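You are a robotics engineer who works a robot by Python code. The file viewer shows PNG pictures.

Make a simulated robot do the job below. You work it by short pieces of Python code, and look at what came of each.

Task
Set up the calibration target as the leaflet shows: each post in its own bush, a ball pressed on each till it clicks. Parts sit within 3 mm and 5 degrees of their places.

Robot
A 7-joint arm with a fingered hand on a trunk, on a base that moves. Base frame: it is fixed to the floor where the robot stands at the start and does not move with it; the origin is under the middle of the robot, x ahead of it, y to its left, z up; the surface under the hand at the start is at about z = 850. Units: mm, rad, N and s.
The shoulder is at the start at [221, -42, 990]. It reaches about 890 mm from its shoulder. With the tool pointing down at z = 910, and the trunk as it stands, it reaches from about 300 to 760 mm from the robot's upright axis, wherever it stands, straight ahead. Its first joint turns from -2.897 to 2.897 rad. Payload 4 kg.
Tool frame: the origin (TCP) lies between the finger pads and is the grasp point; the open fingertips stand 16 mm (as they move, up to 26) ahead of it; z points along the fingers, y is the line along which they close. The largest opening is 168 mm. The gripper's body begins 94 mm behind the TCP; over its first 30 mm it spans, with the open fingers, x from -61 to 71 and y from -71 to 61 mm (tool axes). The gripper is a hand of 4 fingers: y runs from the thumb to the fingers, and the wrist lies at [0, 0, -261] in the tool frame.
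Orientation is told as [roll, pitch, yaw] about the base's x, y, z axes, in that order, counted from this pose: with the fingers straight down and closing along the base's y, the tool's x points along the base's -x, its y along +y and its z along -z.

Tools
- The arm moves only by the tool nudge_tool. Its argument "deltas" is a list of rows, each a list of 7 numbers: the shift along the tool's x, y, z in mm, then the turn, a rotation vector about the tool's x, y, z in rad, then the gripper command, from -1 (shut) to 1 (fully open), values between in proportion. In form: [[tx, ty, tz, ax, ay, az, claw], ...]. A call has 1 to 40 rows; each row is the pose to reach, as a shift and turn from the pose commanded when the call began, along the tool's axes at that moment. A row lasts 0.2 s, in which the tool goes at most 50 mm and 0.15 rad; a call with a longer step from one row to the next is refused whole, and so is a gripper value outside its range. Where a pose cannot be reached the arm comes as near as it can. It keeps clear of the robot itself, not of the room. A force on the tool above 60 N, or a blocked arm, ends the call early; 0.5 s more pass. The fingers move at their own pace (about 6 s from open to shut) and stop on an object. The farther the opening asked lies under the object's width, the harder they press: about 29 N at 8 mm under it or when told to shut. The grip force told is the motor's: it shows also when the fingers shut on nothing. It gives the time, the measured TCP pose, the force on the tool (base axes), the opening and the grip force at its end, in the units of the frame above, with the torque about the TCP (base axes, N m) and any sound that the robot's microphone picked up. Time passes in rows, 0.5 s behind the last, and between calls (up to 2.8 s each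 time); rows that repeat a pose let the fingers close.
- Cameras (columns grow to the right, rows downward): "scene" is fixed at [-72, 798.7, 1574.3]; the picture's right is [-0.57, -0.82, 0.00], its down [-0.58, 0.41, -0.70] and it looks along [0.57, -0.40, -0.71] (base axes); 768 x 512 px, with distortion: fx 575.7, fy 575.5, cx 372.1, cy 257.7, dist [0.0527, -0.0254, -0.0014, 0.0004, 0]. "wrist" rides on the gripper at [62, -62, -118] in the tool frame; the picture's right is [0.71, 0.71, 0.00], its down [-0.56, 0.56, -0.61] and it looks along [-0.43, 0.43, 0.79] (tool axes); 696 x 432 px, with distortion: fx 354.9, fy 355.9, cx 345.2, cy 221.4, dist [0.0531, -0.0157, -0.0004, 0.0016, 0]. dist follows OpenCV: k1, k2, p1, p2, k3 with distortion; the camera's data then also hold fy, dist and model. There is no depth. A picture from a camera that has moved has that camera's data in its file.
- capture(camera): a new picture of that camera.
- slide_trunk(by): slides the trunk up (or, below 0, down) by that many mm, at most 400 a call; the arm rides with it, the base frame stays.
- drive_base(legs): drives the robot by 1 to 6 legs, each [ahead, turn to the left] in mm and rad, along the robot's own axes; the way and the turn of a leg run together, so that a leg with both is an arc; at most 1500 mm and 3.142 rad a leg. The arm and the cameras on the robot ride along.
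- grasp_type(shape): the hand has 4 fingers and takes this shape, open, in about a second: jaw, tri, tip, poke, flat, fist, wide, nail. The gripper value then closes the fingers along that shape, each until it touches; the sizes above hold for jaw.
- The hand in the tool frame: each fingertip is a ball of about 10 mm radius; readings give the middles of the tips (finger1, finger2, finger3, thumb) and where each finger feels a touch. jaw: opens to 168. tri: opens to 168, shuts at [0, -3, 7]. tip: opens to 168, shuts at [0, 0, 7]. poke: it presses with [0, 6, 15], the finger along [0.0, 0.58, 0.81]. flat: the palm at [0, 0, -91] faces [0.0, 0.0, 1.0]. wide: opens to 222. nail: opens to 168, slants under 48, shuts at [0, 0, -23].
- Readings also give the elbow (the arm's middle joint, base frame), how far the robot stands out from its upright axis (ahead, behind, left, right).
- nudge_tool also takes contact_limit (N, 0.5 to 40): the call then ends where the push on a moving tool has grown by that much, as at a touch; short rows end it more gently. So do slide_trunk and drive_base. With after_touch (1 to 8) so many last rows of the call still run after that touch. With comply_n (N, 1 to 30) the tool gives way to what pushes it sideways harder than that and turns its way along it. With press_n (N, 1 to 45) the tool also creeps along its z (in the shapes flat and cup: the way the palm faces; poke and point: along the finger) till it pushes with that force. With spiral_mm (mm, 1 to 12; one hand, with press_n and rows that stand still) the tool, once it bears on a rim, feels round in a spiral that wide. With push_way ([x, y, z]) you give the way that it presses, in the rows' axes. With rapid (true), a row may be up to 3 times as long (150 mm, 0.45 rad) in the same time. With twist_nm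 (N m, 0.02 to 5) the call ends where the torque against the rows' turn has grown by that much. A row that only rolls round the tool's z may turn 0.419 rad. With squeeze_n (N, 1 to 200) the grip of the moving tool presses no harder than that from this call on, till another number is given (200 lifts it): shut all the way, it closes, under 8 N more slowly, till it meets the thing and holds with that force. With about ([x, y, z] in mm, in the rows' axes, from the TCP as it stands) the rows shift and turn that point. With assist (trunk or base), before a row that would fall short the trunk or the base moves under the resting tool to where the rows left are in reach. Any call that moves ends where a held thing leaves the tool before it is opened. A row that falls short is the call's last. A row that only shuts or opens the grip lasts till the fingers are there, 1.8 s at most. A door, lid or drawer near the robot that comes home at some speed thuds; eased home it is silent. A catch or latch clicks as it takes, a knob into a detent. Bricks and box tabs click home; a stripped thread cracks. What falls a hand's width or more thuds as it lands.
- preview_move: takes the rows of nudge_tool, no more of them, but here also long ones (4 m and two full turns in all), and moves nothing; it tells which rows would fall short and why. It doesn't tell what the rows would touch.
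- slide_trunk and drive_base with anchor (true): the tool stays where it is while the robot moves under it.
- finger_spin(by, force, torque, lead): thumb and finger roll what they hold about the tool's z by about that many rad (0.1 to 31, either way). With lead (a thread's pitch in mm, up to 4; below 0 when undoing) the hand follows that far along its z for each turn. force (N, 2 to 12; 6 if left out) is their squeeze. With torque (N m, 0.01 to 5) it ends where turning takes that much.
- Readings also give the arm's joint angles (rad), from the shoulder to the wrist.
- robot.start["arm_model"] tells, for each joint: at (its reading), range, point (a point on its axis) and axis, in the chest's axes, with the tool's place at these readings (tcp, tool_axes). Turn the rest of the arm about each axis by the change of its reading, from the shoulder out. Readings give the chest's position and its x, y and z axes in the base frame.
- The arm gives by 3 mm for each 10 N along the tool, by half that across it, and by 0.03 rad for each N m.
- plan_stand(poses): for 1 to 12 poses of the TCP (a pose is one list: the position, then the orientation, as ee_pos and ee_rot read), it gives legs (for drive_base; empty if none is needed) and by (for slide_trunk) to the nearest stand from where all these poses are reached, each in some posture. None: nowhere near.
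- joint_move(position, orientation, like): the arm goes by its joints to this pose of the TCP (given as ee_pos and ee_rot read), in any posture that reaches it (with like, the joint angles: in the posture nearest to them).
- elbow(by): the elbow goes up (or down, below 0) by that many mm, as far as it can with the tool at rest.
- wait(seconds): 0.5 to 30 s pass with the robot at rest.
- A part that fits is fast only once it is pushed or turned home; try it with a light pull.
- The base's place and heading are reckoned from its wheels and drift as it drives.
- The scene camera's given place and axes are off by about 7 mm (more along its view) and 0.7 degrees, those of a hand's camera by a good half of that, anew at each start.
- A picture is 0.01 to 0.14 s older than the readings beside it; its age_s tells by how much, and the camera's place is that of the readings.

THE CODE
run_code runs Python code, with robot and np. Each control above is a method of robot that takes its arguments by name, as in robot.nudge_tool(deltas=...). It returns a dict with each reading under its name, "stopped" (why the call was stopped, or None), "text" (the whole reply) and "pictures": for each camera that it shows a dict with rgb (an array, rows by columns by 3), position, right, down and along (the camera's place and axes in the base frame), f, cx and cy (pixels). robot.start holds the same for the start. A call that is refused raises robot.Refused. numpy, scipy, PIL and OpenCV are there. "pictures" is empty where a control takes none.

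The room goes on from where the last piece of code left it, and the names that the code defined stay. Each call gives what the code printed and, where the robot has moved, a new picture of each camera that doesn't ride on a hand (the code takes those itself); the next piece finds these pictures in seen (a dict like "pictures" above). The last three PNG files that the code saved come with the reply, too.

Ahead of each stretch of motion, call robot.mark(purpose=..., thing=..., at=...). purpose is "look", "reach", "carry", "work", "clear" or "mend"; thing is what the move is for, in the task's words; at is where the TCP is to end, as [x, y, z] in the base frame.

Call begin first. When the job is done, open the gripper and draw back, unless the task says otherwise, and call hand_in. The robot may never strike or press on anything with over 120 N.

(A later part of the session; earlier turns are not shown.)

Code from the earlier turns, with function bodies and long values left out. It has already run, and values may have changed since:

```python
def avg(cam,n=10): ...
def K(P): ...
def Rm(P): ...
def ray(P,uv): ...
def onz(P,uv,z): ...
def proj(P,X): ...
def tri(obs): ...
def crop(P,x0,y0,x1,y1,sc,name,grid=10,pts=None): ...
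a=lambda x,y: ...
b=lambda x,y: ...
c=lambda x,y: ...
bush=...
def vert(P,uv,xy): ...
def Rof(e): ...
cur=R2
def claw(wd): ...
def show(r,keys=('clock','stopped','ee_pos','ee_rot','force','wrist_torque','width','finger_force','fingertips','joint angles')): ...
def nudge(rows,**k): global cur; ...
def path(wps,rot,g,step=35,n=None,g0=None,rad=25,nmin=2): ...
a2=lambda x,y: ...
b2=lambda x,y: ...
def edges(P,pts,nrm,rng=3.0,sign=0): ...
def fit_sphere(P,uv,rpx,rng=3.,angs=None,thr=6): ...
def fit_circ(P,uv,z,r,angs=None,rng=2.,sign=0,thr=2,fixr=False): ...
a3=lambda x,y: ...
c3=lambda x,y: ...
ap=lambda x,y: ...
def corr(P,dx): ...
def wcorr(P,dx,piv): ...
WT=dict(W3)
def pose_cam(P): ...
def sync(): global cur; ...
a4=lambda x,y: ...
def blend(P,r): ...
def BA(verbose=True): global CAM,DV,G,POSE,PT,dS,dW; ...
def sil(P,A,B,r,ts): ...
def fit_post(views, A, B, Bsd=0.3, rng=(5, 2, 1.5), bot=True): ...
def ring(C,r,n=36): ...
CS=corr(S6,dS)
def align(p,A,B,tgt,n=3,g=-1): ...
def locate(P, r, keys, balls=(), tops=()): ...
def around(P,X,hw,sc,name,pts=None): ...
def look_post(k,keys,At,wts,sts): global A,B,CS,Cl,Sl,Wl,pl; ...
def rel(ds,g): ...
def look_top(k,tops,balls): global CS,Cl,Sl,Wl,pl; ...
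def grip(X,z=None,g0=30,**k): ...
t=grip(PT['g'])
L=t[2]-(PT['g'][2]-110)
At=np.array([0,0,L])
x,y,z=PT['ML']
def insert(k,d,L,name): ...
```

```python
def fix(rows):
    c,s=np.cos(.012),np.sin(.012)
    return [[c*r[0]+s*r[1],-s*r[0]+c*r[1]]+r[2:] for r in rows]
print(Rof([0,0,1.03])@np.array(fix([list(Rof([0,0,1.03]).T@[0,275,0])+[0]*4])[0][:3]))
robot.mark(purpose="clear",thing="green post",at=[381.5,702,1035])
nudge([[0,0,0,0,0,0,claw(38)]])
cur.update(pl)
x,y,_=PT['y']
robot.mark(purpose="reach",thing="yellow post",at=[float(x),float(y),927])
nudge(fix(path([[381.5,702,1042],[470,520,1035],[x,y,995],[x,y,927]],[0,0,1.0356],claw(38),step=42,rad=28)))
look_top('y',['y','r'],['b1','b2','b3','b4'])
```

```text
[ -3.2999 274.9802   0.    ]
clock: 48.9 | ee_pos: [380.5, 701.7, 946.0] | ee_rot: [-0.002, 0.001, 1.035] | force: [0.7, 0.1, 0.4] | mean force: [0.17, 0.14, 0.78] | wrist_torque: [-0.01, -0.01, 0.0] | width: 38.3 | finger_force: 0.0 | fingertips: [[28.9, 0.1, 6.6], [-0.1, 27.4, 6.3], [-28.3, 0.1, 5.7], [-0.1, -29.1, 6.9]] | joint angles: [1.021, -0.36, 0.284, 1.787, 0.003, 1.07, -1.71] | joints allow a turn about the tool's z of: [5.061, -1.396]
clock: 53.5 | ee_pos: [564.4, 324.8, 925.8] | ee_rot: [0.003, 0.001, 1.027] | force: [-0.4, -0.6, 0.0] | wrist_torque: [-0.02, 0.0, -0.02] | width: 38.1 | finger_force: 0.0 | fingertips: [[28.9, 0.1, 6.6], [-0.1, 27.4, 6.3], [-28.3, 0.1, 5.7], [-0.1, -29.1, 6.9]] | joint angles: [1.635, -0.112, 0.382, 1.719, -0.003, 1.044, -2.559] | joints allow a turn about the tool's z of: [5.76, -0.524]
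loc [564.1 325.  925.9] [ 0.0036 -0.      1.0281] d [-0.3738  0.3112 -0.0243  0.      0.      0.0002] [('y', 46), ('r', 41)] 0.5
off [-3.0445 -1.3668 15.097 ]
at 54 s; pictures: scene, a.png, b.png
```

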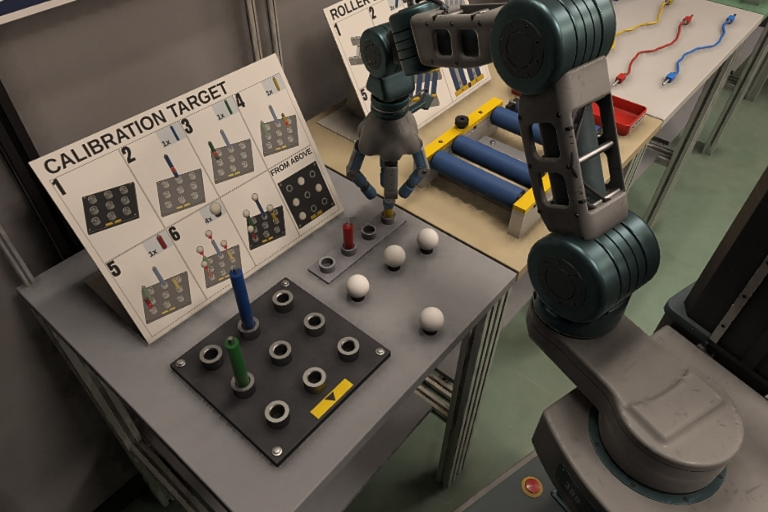

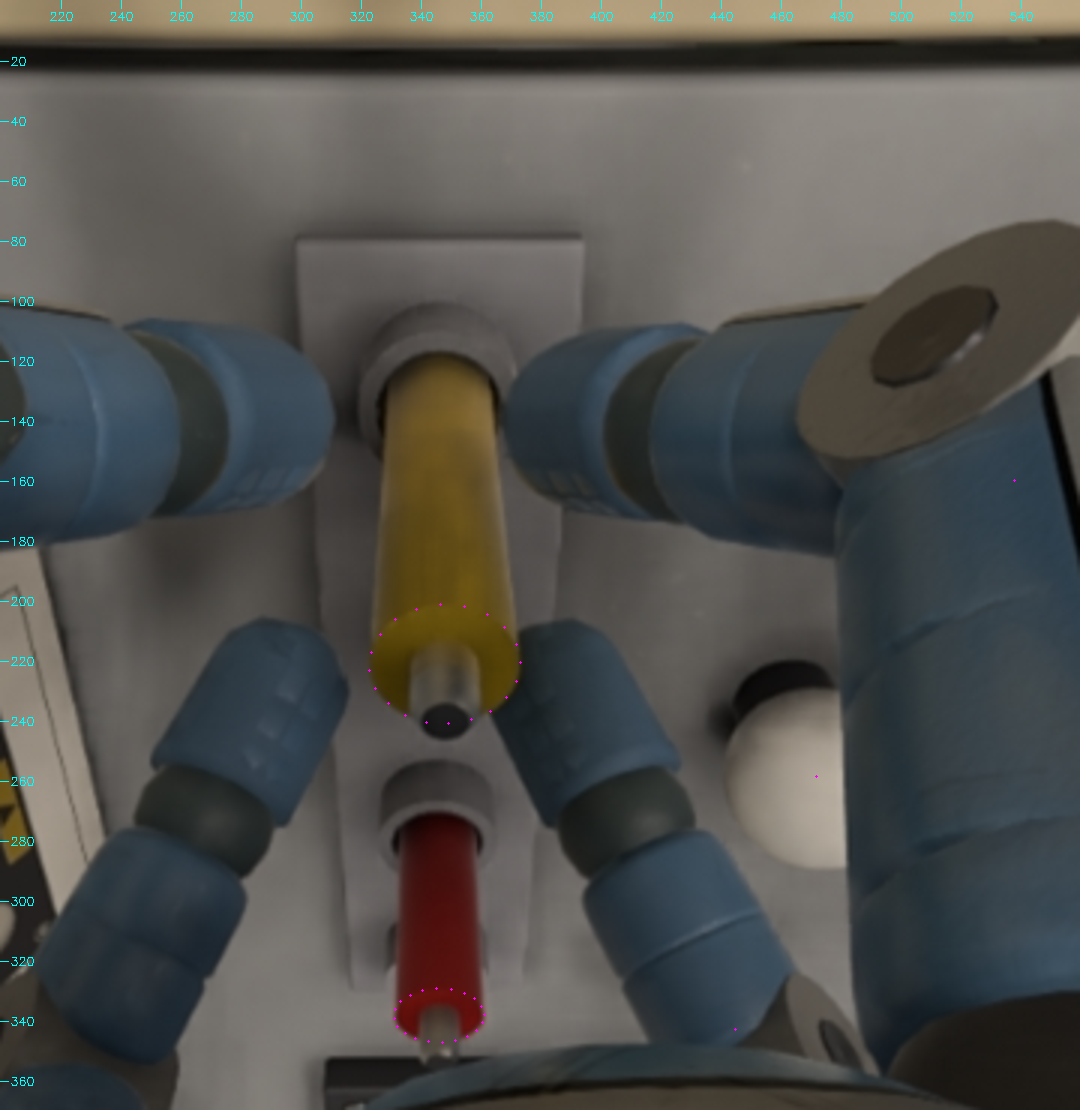

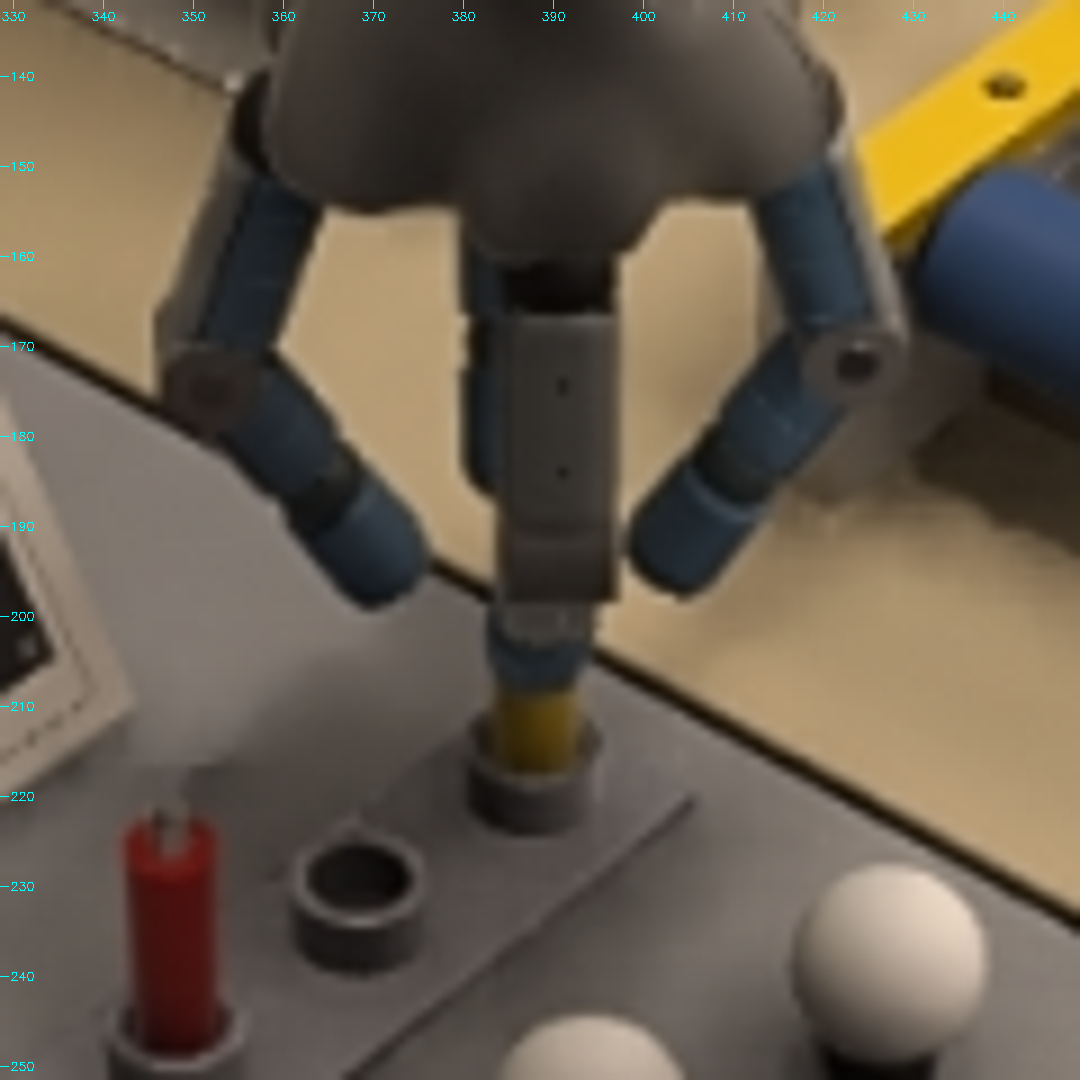

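```python
def grip(X,z=None,g0=30,**k):
    cur.update(pl);t=np.array([X[0],X[1],pl['ee_pos'][2] if z is None else z])
    rows=path([t],None,claw(g0),n=2);rows+=[rows[-1][:6]+[-1]]*3
    nudge(rows,**k);cur.update(ee_pos=t,ee_rot=np.array([0,0,1.031]));return t
t=grip(PT['y']);L=t[2]-(PT['y'][2]-85)-2;At=np.array([0,0,L]);print(L)
assert cur['finger_force']>15 and 12<cur['width']<19
x,y,z=PT['MR']
robot.mark(purpose="carry",thing="yellow post",at=[float(x),float(y),float(z-20+L)])
nudge(path([[t[0],t[1],1005],[x,y,1000],[x,y,z+L+7]],None,-1,step=40,rad=36))
look_post('MR',['MR','FR','BR'],At,np.arange(4,24,1.),np.arange(6,32,1.))
```

```text
clock: 55.0 | ee_pos: [562.1, 322.7, 924.5] | ee_rot: [0.003, 0.001, 1.027] | force: [0.0, -0.2, -0.5] | mean force: [-0.17, -0.06, 0.09] | wrist_torque: [-0.01, 0.0, 0.01] | width: 32.0 | finger_force: 28.9 | fingertips: [[15.1, 0.1, 2.2], [-0.5, 13.7, 0.6], [-14.7, -0.5, 2.0], [-0.5, -16.6, 2.1]] | touch: [[7.6, -0.1, 1.5], [0.0, 7.4, 1.0], [-9.2, -1.2, 1.6], [-1.4, -10.9, 2.2]] | joint angles: [1.639, -0.112, 0.372, 1.737, -0.003, 1.035, -2.562] | joints allow a turn about the tool's z of: [5.76, -0.524]
67.90299506556335
Traceback (most recent call last):
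  File "code26", line 7, in <module>
    assert cur['finger_force']>15 and 12<cur['width']<19
           ^^^^^^^^^^^^^^^^^^^^^^^^^^^^^^^^^^^^^^^^^^^^^
AssertionError
at 55 s; pictures: scene
```

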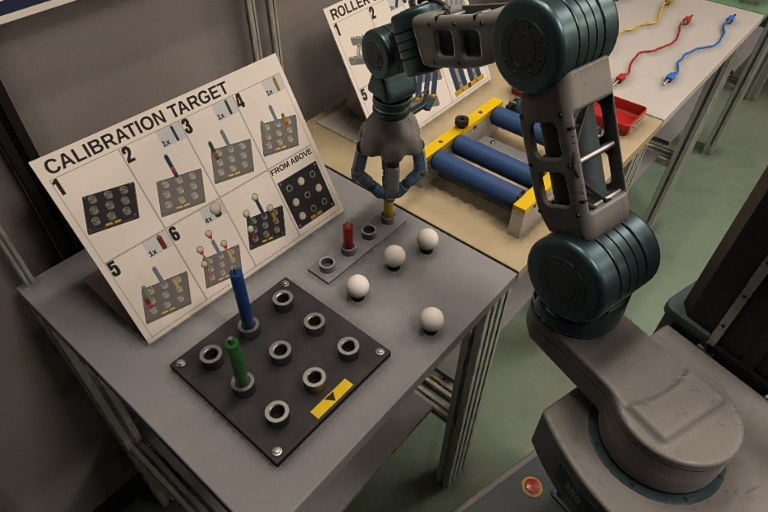

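```python
Wl=avg('wrist',8);Sl=avg('scene',8)
crop(Wl,200,0,560,370,3,'a.png',grid=20);around(corr(Sl,dS),PT['y']-[0,0,20],60,9,'b.png')
T=corr(WT,dW);T['rgb']=Wl['rgb']
```

```text
at 55 s; pictures: a.png, b.png
```

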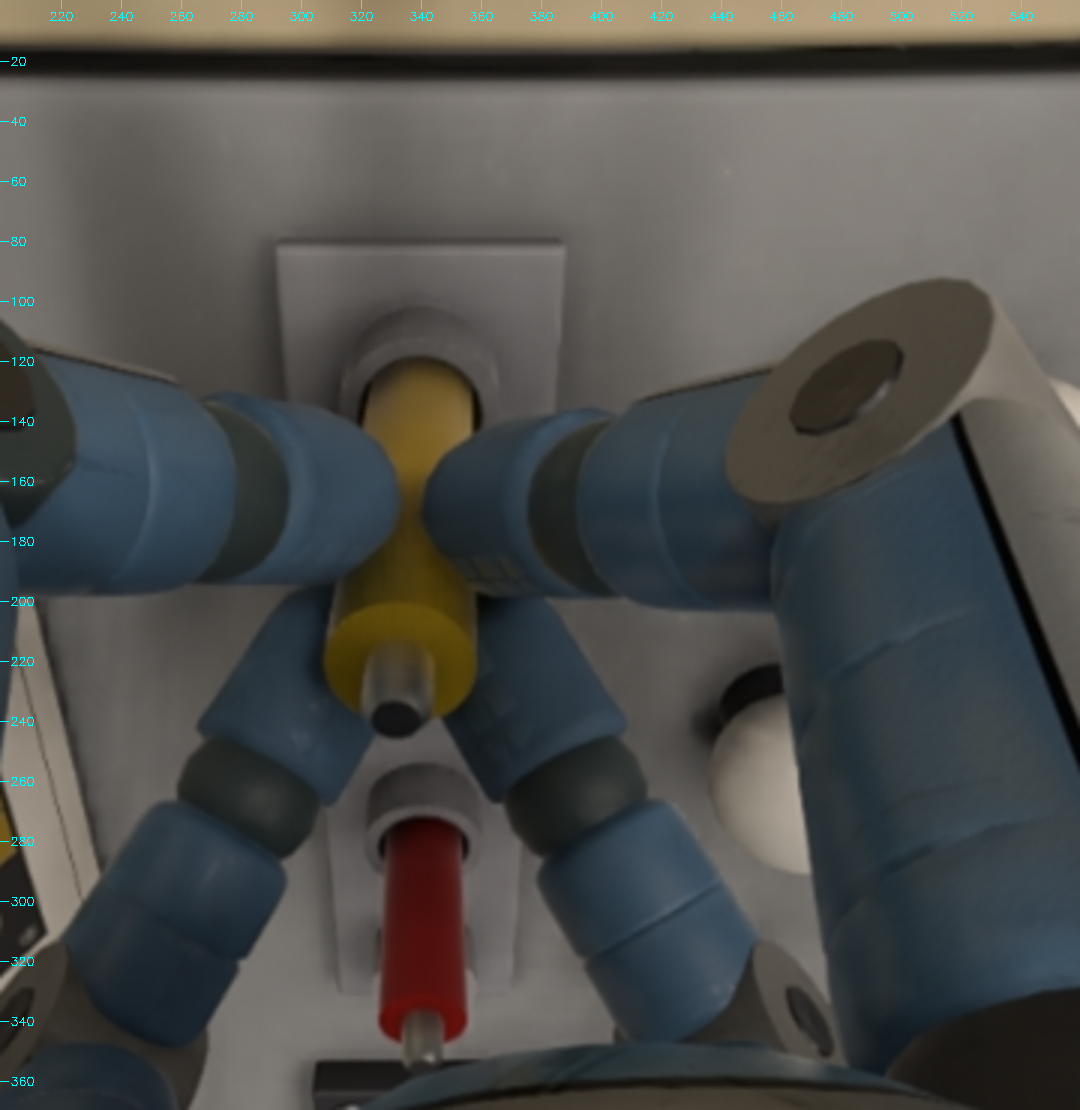

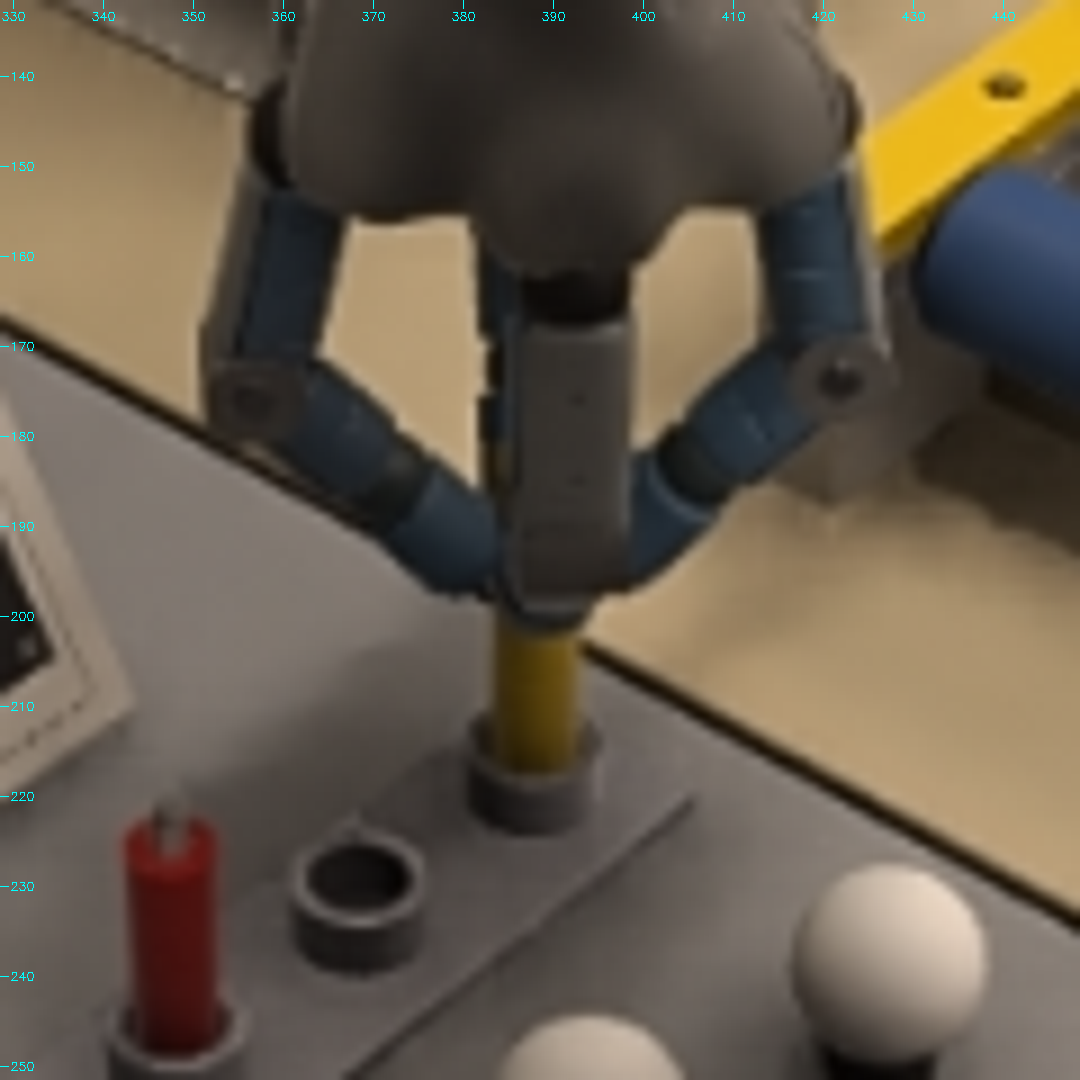

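```python
x,y,z=PT['MR']
cur.update(ee_pos=np.array([561.2,323.0,925]))
robot.mark(purpose="carry",thing="yellow post",at=[float(x),float(y),float(z-20+L)])
off=Rof([0,0,1.031])@[-.2,-1.4,0]
nudge(path([[561.2,323,1005],[x,y,1000],[x-off[0],y-off[1],z+L+7]],None,-1,step=40,rad=36))
look_post('MR',['MR','FR','BR'],At,np.arange(4,24,1.),np.arange(6,36,1.))
```

```text
clock: 58.4 | ee_pos: [412.9, 568.2, 957.4] | ee_rot: [0.003, 0.003, 1.027] | force: [-0.1, 0.1, -1.2] | wrist_torque: [0.04, 0.03, 0.0] | width: 32.0 | finger_force: 29.4 | fingertips: [[15.1, 0.1, 2.2], [-0.5, 13.7, 0.6], [-14.7, -0.5, 2.0], [-0.5, -16.6, 2.1]] | touch: [[7.7, -0.2, 1.6], [-0.1, 7.0, 0.9], [-8.8, -1.0, 2.0], [-1.1, -10.4, 1.8]] | joint angles: [1.216, -0.295, 0.059, 2.037, -0.005, 1.047, -1.953] | joints allow a turn about the tool's z of: [5.236, -1.222]
loc [413.  568.4 957.6] [0.004  0.0018 1.0273] d [ 0.1667 -0.2744 -0.4813  0.     -0.0002  0.0004] [('MR', 42), ('FR', 29), ('BR', 25)] 0.26
post A [413.31 567.97 889.7 ] B [413.16 568.19 952.11] dB [ 0.14 -0.18  0.  ] r [8.98 8.66] [39, 51] 0.38
A-bush [-3.2316  1.5866  8.1309] tilt [ 0.0024 -0.0036]
at 58 s; pictures: scene, a.png, b.png
```

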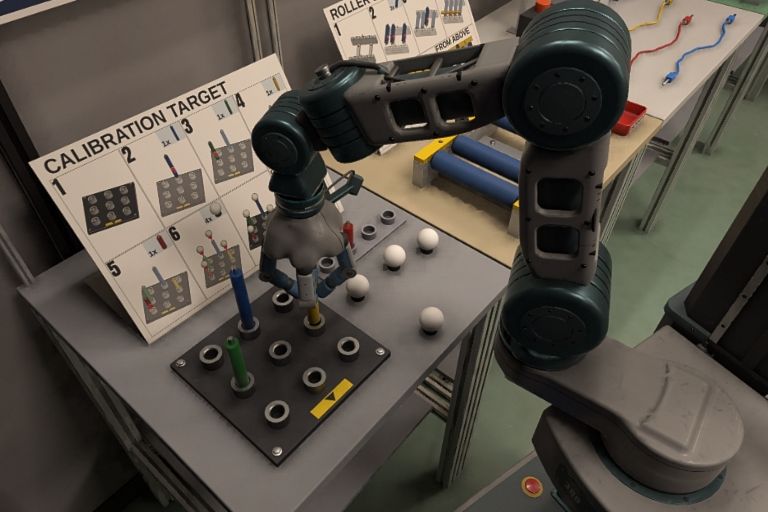

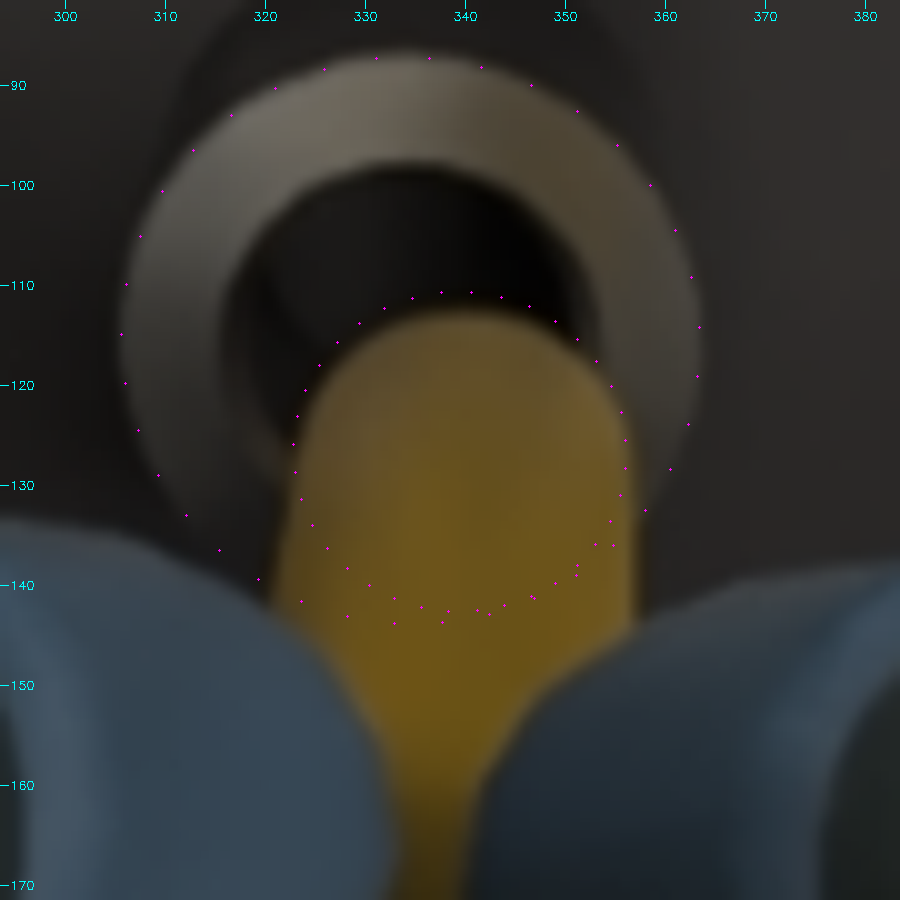

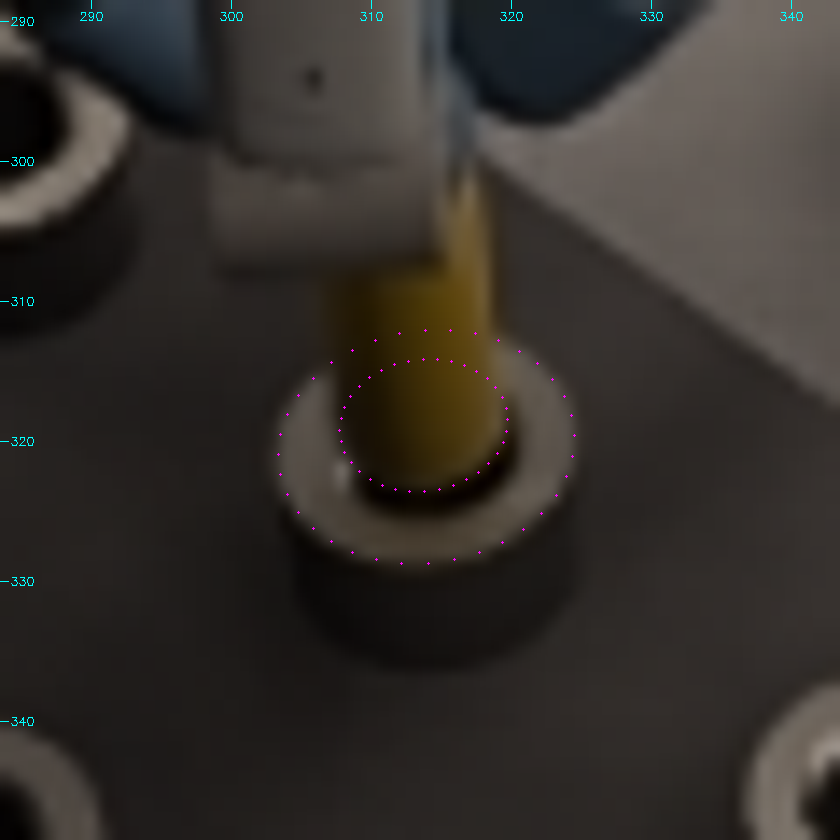

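```python
insert('MR',[3.4,-2.1],L,'yellow post')
look_post('MR',['MR','FR','BR'],At,np.arange(20,30,1.),np.arange(24,36,1.))
```

```text
clock: 61.6 | ee_pos: [417.3, 565.6, 930.2] | ee_rot: [0.004, -0.001, 1.03] | force: [-1.5, 1.3, 1.4] | wrist_torque: [0.02, -0.01, 0.0] | width: 32.1 | finger_force: 29.6 | fingertips: [[15.1, 0.1, 2.2], [-0.5, 13.7, 0.6], [-14.7, -0.5, 2.0], [-0.5, -16.6, 2.1]] | touch: [[7.9, -0.4, 1.6], [0.8, 6.6, 1.3], [-9.1, -1.5, 2.1], [-1.1, -11.8, 1.9]] | joint angles: [1.223, -0.291, 0.112, 2.075, -0.005, 0.956, -1.965] | joints allow a turn about the tool's z of: [5.236, -1.047] | stopped in row 14: the force on the tool changed by as much as was asked; the commanded pose now lies on the row's line, as far along as the tool got
depth 19.276502096653985
loc [417.2 565.4 931.1] [ 0.0048 -0.0003  1.0282] d [-0.1733 -0.6169 -0.2048 -0.0001  0.      0.    ] [('MR', 24)] 0.3
post A [417.57 564.84 863.21] B [417.15 565.41 925.61] dB [ 0.   -0.03  0.  ] r [8.94 9.02] [9, 8] 0.24
A-bush [  1.0257  -1.5352 -18.3612] tilt [ 0.0067 -0.009 ]
at 62 s; pictures: scene, a.png, b.png
```

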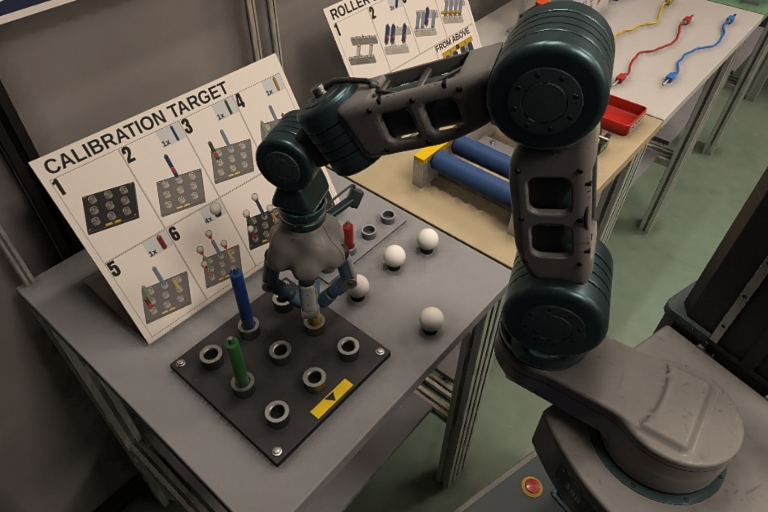

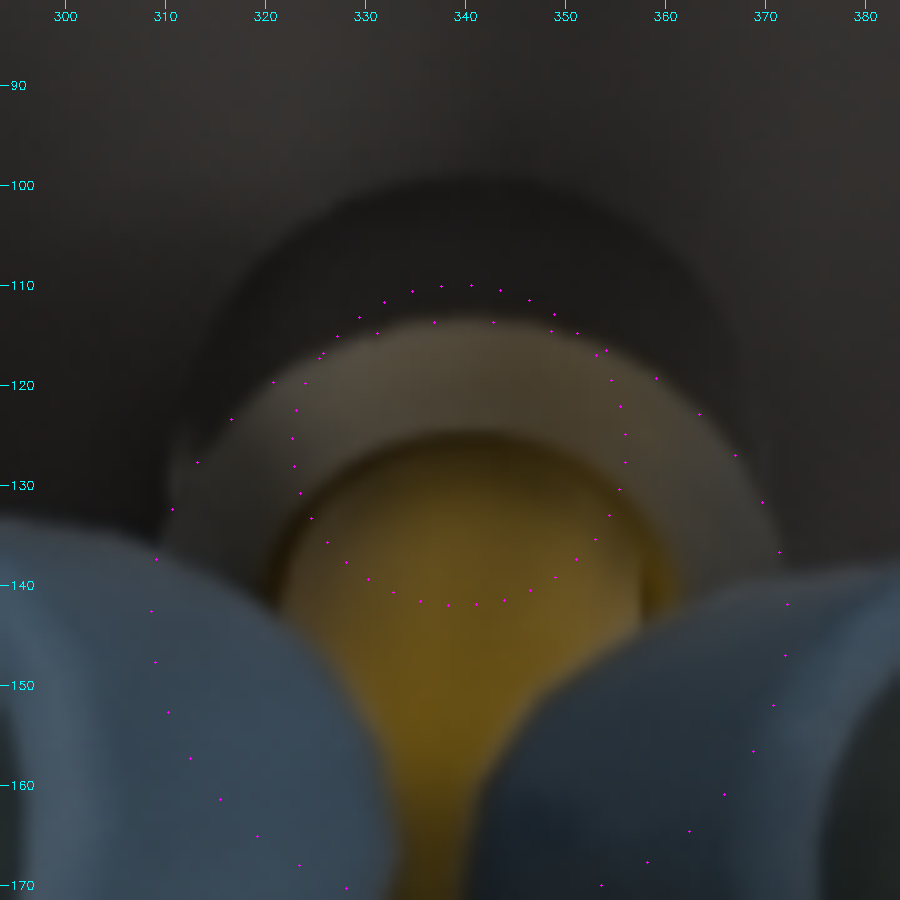

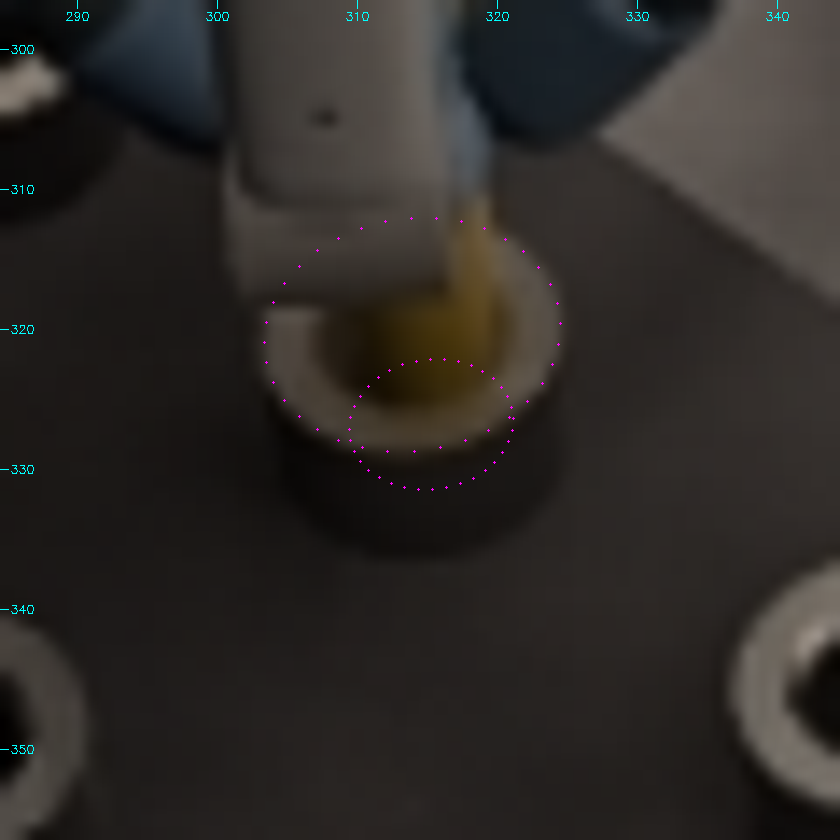

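```python
robot.mark(purpose="clear",thing="yellow post",at=[417,566,990])
nudge([[0,0,0,0,0,0,claw(42)]])
assert cur['finger_force']<2
cur.update(ee_pos=np.array([417.5,565.2,930.6]),ee_rot=np.array([.001,0,1.031]))
x,y,_=PT['r']
robot.mark(purpose="reach",thing="red post",at=[float(x),float(y),908])
nudge(path([[417,566,1000],[x,y,972],[x,y,908.5]],None,claw(42),step=40,rad=28))
look_top('r',['r'],['b1','b2','b3','b4'])
```

```text
clock: 62.6 | ee_pos: [418.7, 563.8, 930.3] | ee_rot: [0.004, 0.001, 1.026] | force: [0.6, 0.6, -0.3] | mean force: [-1.19, 0.42, 1.04] | wrist_torque: [0.03, -0.01, 0.01] | width: 40.2 | finger_force: 0.0 | fingertips: [[19.1, 0.0, 1.9], [-0.1, 18.3, 1.9], [-20.1, 0.1, 1.8], [-0.2, -21.4, 1.9]] | joint angles: [1.225, -0.291, 0.113, 2.075, -0.005, 0.953, -1.967] | joints allow a turn about the tool's z of: [5.236, -1.047]
clock: 65.4 | ee_pos: [534.5, 425.7, 907.7] | ee_rot: [0.003, 0.0, 1.028] | force: [-0.4, 0.2, -0.3] | wrist_torque: [0.01, 0.03, 0.02] | width: 41.3 | finger_force: 0.1 | fingertips: [[29.1, 0.3, 7.0], [0.5, 29.8, 7.2], [-29.7, -0.2, 6.8], [0.0, -29.9, 7.2]] | joint angles: [1.485, -0.166, 0.349, 1.843, -0.003, 0.953, -2.354] | joints allow a turn about the tool's z of: [5.585, -0.698]
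loc [534.2 425.4 907.4] [0.0031 0.0008 1.0287] d [ 0.0827 -0.2228 -0.0251  0.      0.     -0.    ] [('r', 51)] 0.16
off [0.1081 2.8306 8.6477]
at 65 s; pictures: scene, a.png, b.png
```

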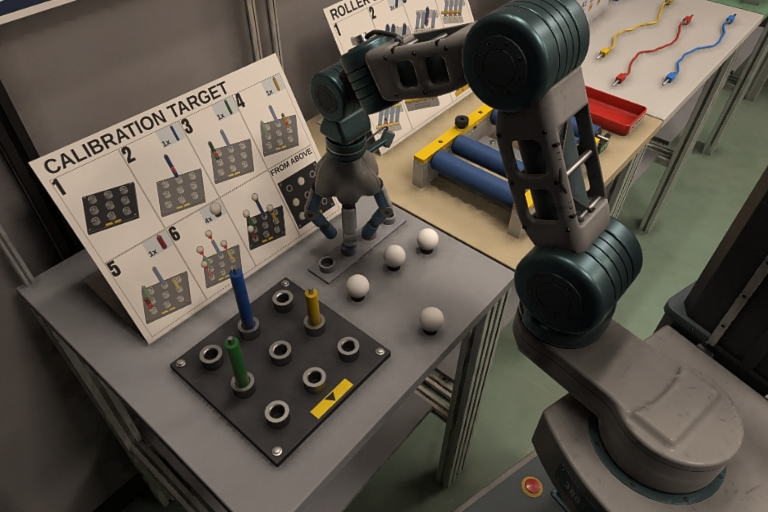

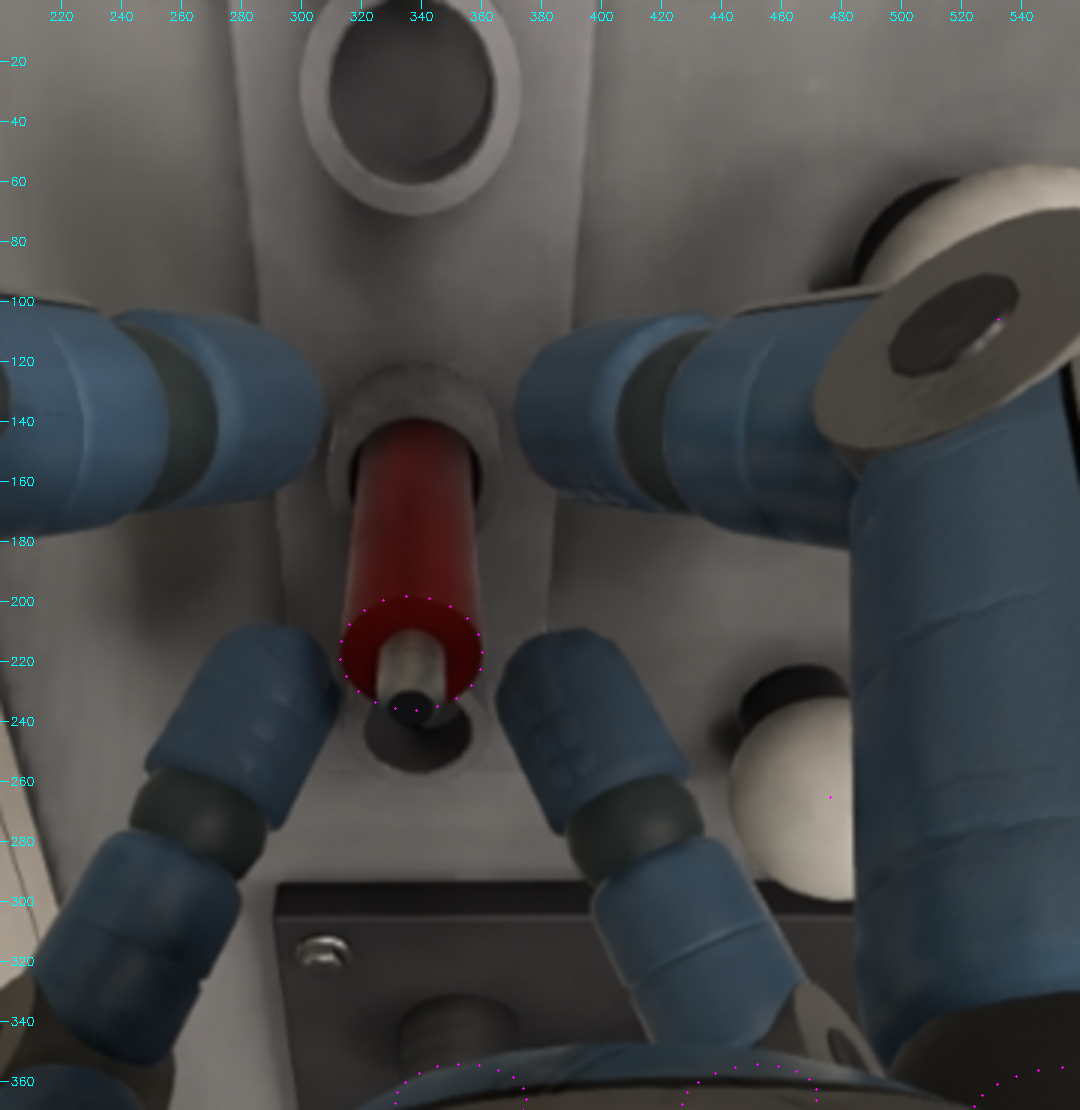

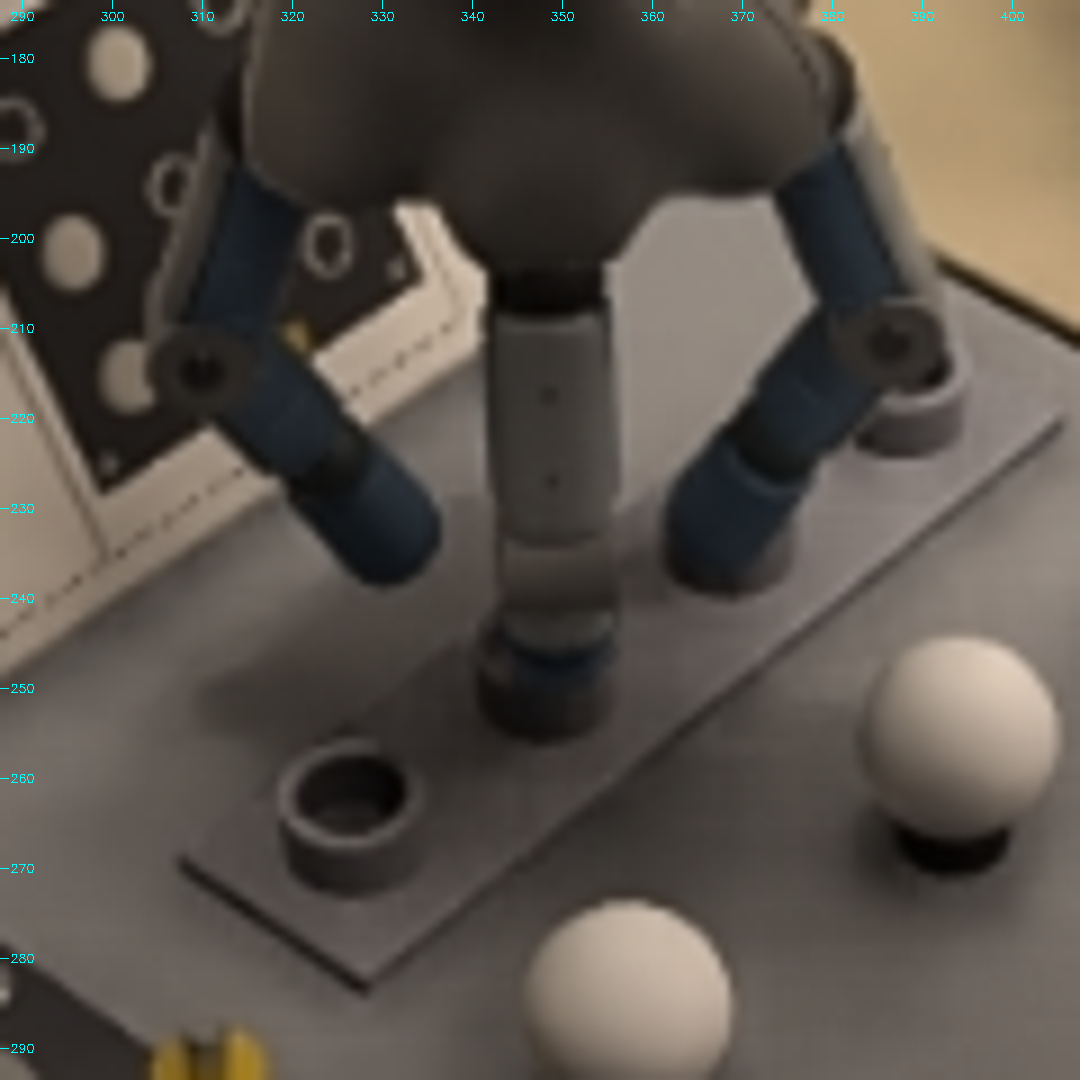

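```python
def grip(X,g0,z=None,**k):
    cur.update(pl);t=np.array([X[0],X[1],pl['ee_pos'][2] if z is None else z])
    rows=path([t],None,claw(g0),n=1);rows+=[rows[-1][:6]+[-1]]*4
    nudge(rows,**k);cur.update(ee_pos=t,ee_rot=np.array([0.001,0,1.031]));return t
t=grip(PT['r'],42);L=t[2]-(PT['r'][2]-60)-1;At=np.array([0,0,L]);print(L)
assert cur['finger_force']>15 and 12<cur['width']<19
x,y,z=PT['FL']
robot.mark(purpose="carry",thing="red post",at=[float(x),float(y),float(z-20+L)])
nudge(path([[t[0],t[1],985],[440,538,1030],[x,y,1028],[x,y,z+L+7]],None,-1,step=42,rad=30))
look_post('FL',['FL','FM'],At,np.arange(2,12,1.),np.arange(4,18,1.))
crop(Cl,200,0,560,370,3,'c.png',grid=20,pts=proj(Cl,np.vstack([ring(PT[t],16,20) for t in bush])))
```

```text
clock: 67.6 | ee_pos: [534.3, 428.4, 907.2] | ee_rot: [0.003, 0.0, 1.028] | force: [0.4, -0.2, 0.0] | mean force: [0.06, -0.17, 0.03] | wrist_torque: [-0.01, -0.01, 0.0] | width: 12.9 | finger_force: 28.9 | fingertips: [[15.9, -0.3, 6.6], [-0.3, 17.1, 6.1], [-12.6, -0.2, 6.8], [0.0, -13.3, 5.3]] | touch: [[9.9, 0.7, 6.3], [1.1, 10.8, 5.6], [-6.9, 1.4, 6.4], [1.7, -7.3, 6.8]] | joint angles: [1.48, -0.168, 0.351, 1.843, -0.003, 0.949, -2.347] | joints allow a turn about the tool's z of: [5.585, -0.698]
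50.35234963022913
clock: 71.7 | ee_pos: [313.2, 688.3, 938.1] | ee_rot: [0.003, 0.0, 1.028] | force: [0.0, 0.4, -0.7] | wrist_torque: [0.03, 0.01, 0.01] | width: 12.7 | finger_force: 28.7 | fingertips: [[15.9, -0.3, 6.6], [-0.3, 17.1, 6.1], [-12.6, -0.2, 6.8], [0.3, -13.0, 6.4]] | touch: [[9.8, 1.1, 5.5], [0.6, 11.3, 4.7], [-6.5, 1.3, 6.9], [1.0, -7.6, 5.9]] | joint angles: [0.934, -0.361, 0.103, 2.056, -0.005, 0.981, -1.606] | joints allow a turn about the tool's z of: [4.887, -1.571]
loc [313.  688.3 938.4] [0.0034 0.0004 1.0275] d [ 0.0406  0.1215  0.0119  0.     -0.      0.    ] [('FL', 33), ('FM', 8)] 0.19
post A [314.05 685.55 888.05] B [312.95 688.27 932.91] dB [-0.01 -0.06  0.  ] r [8.94 7.87] [10, 25] 0.38
A-bush [0.2382 0.859  6.4776] tilt [ 0.0244 -0.0605]
at 72 s; pictures: scene, a.png, b.png, c.png
```

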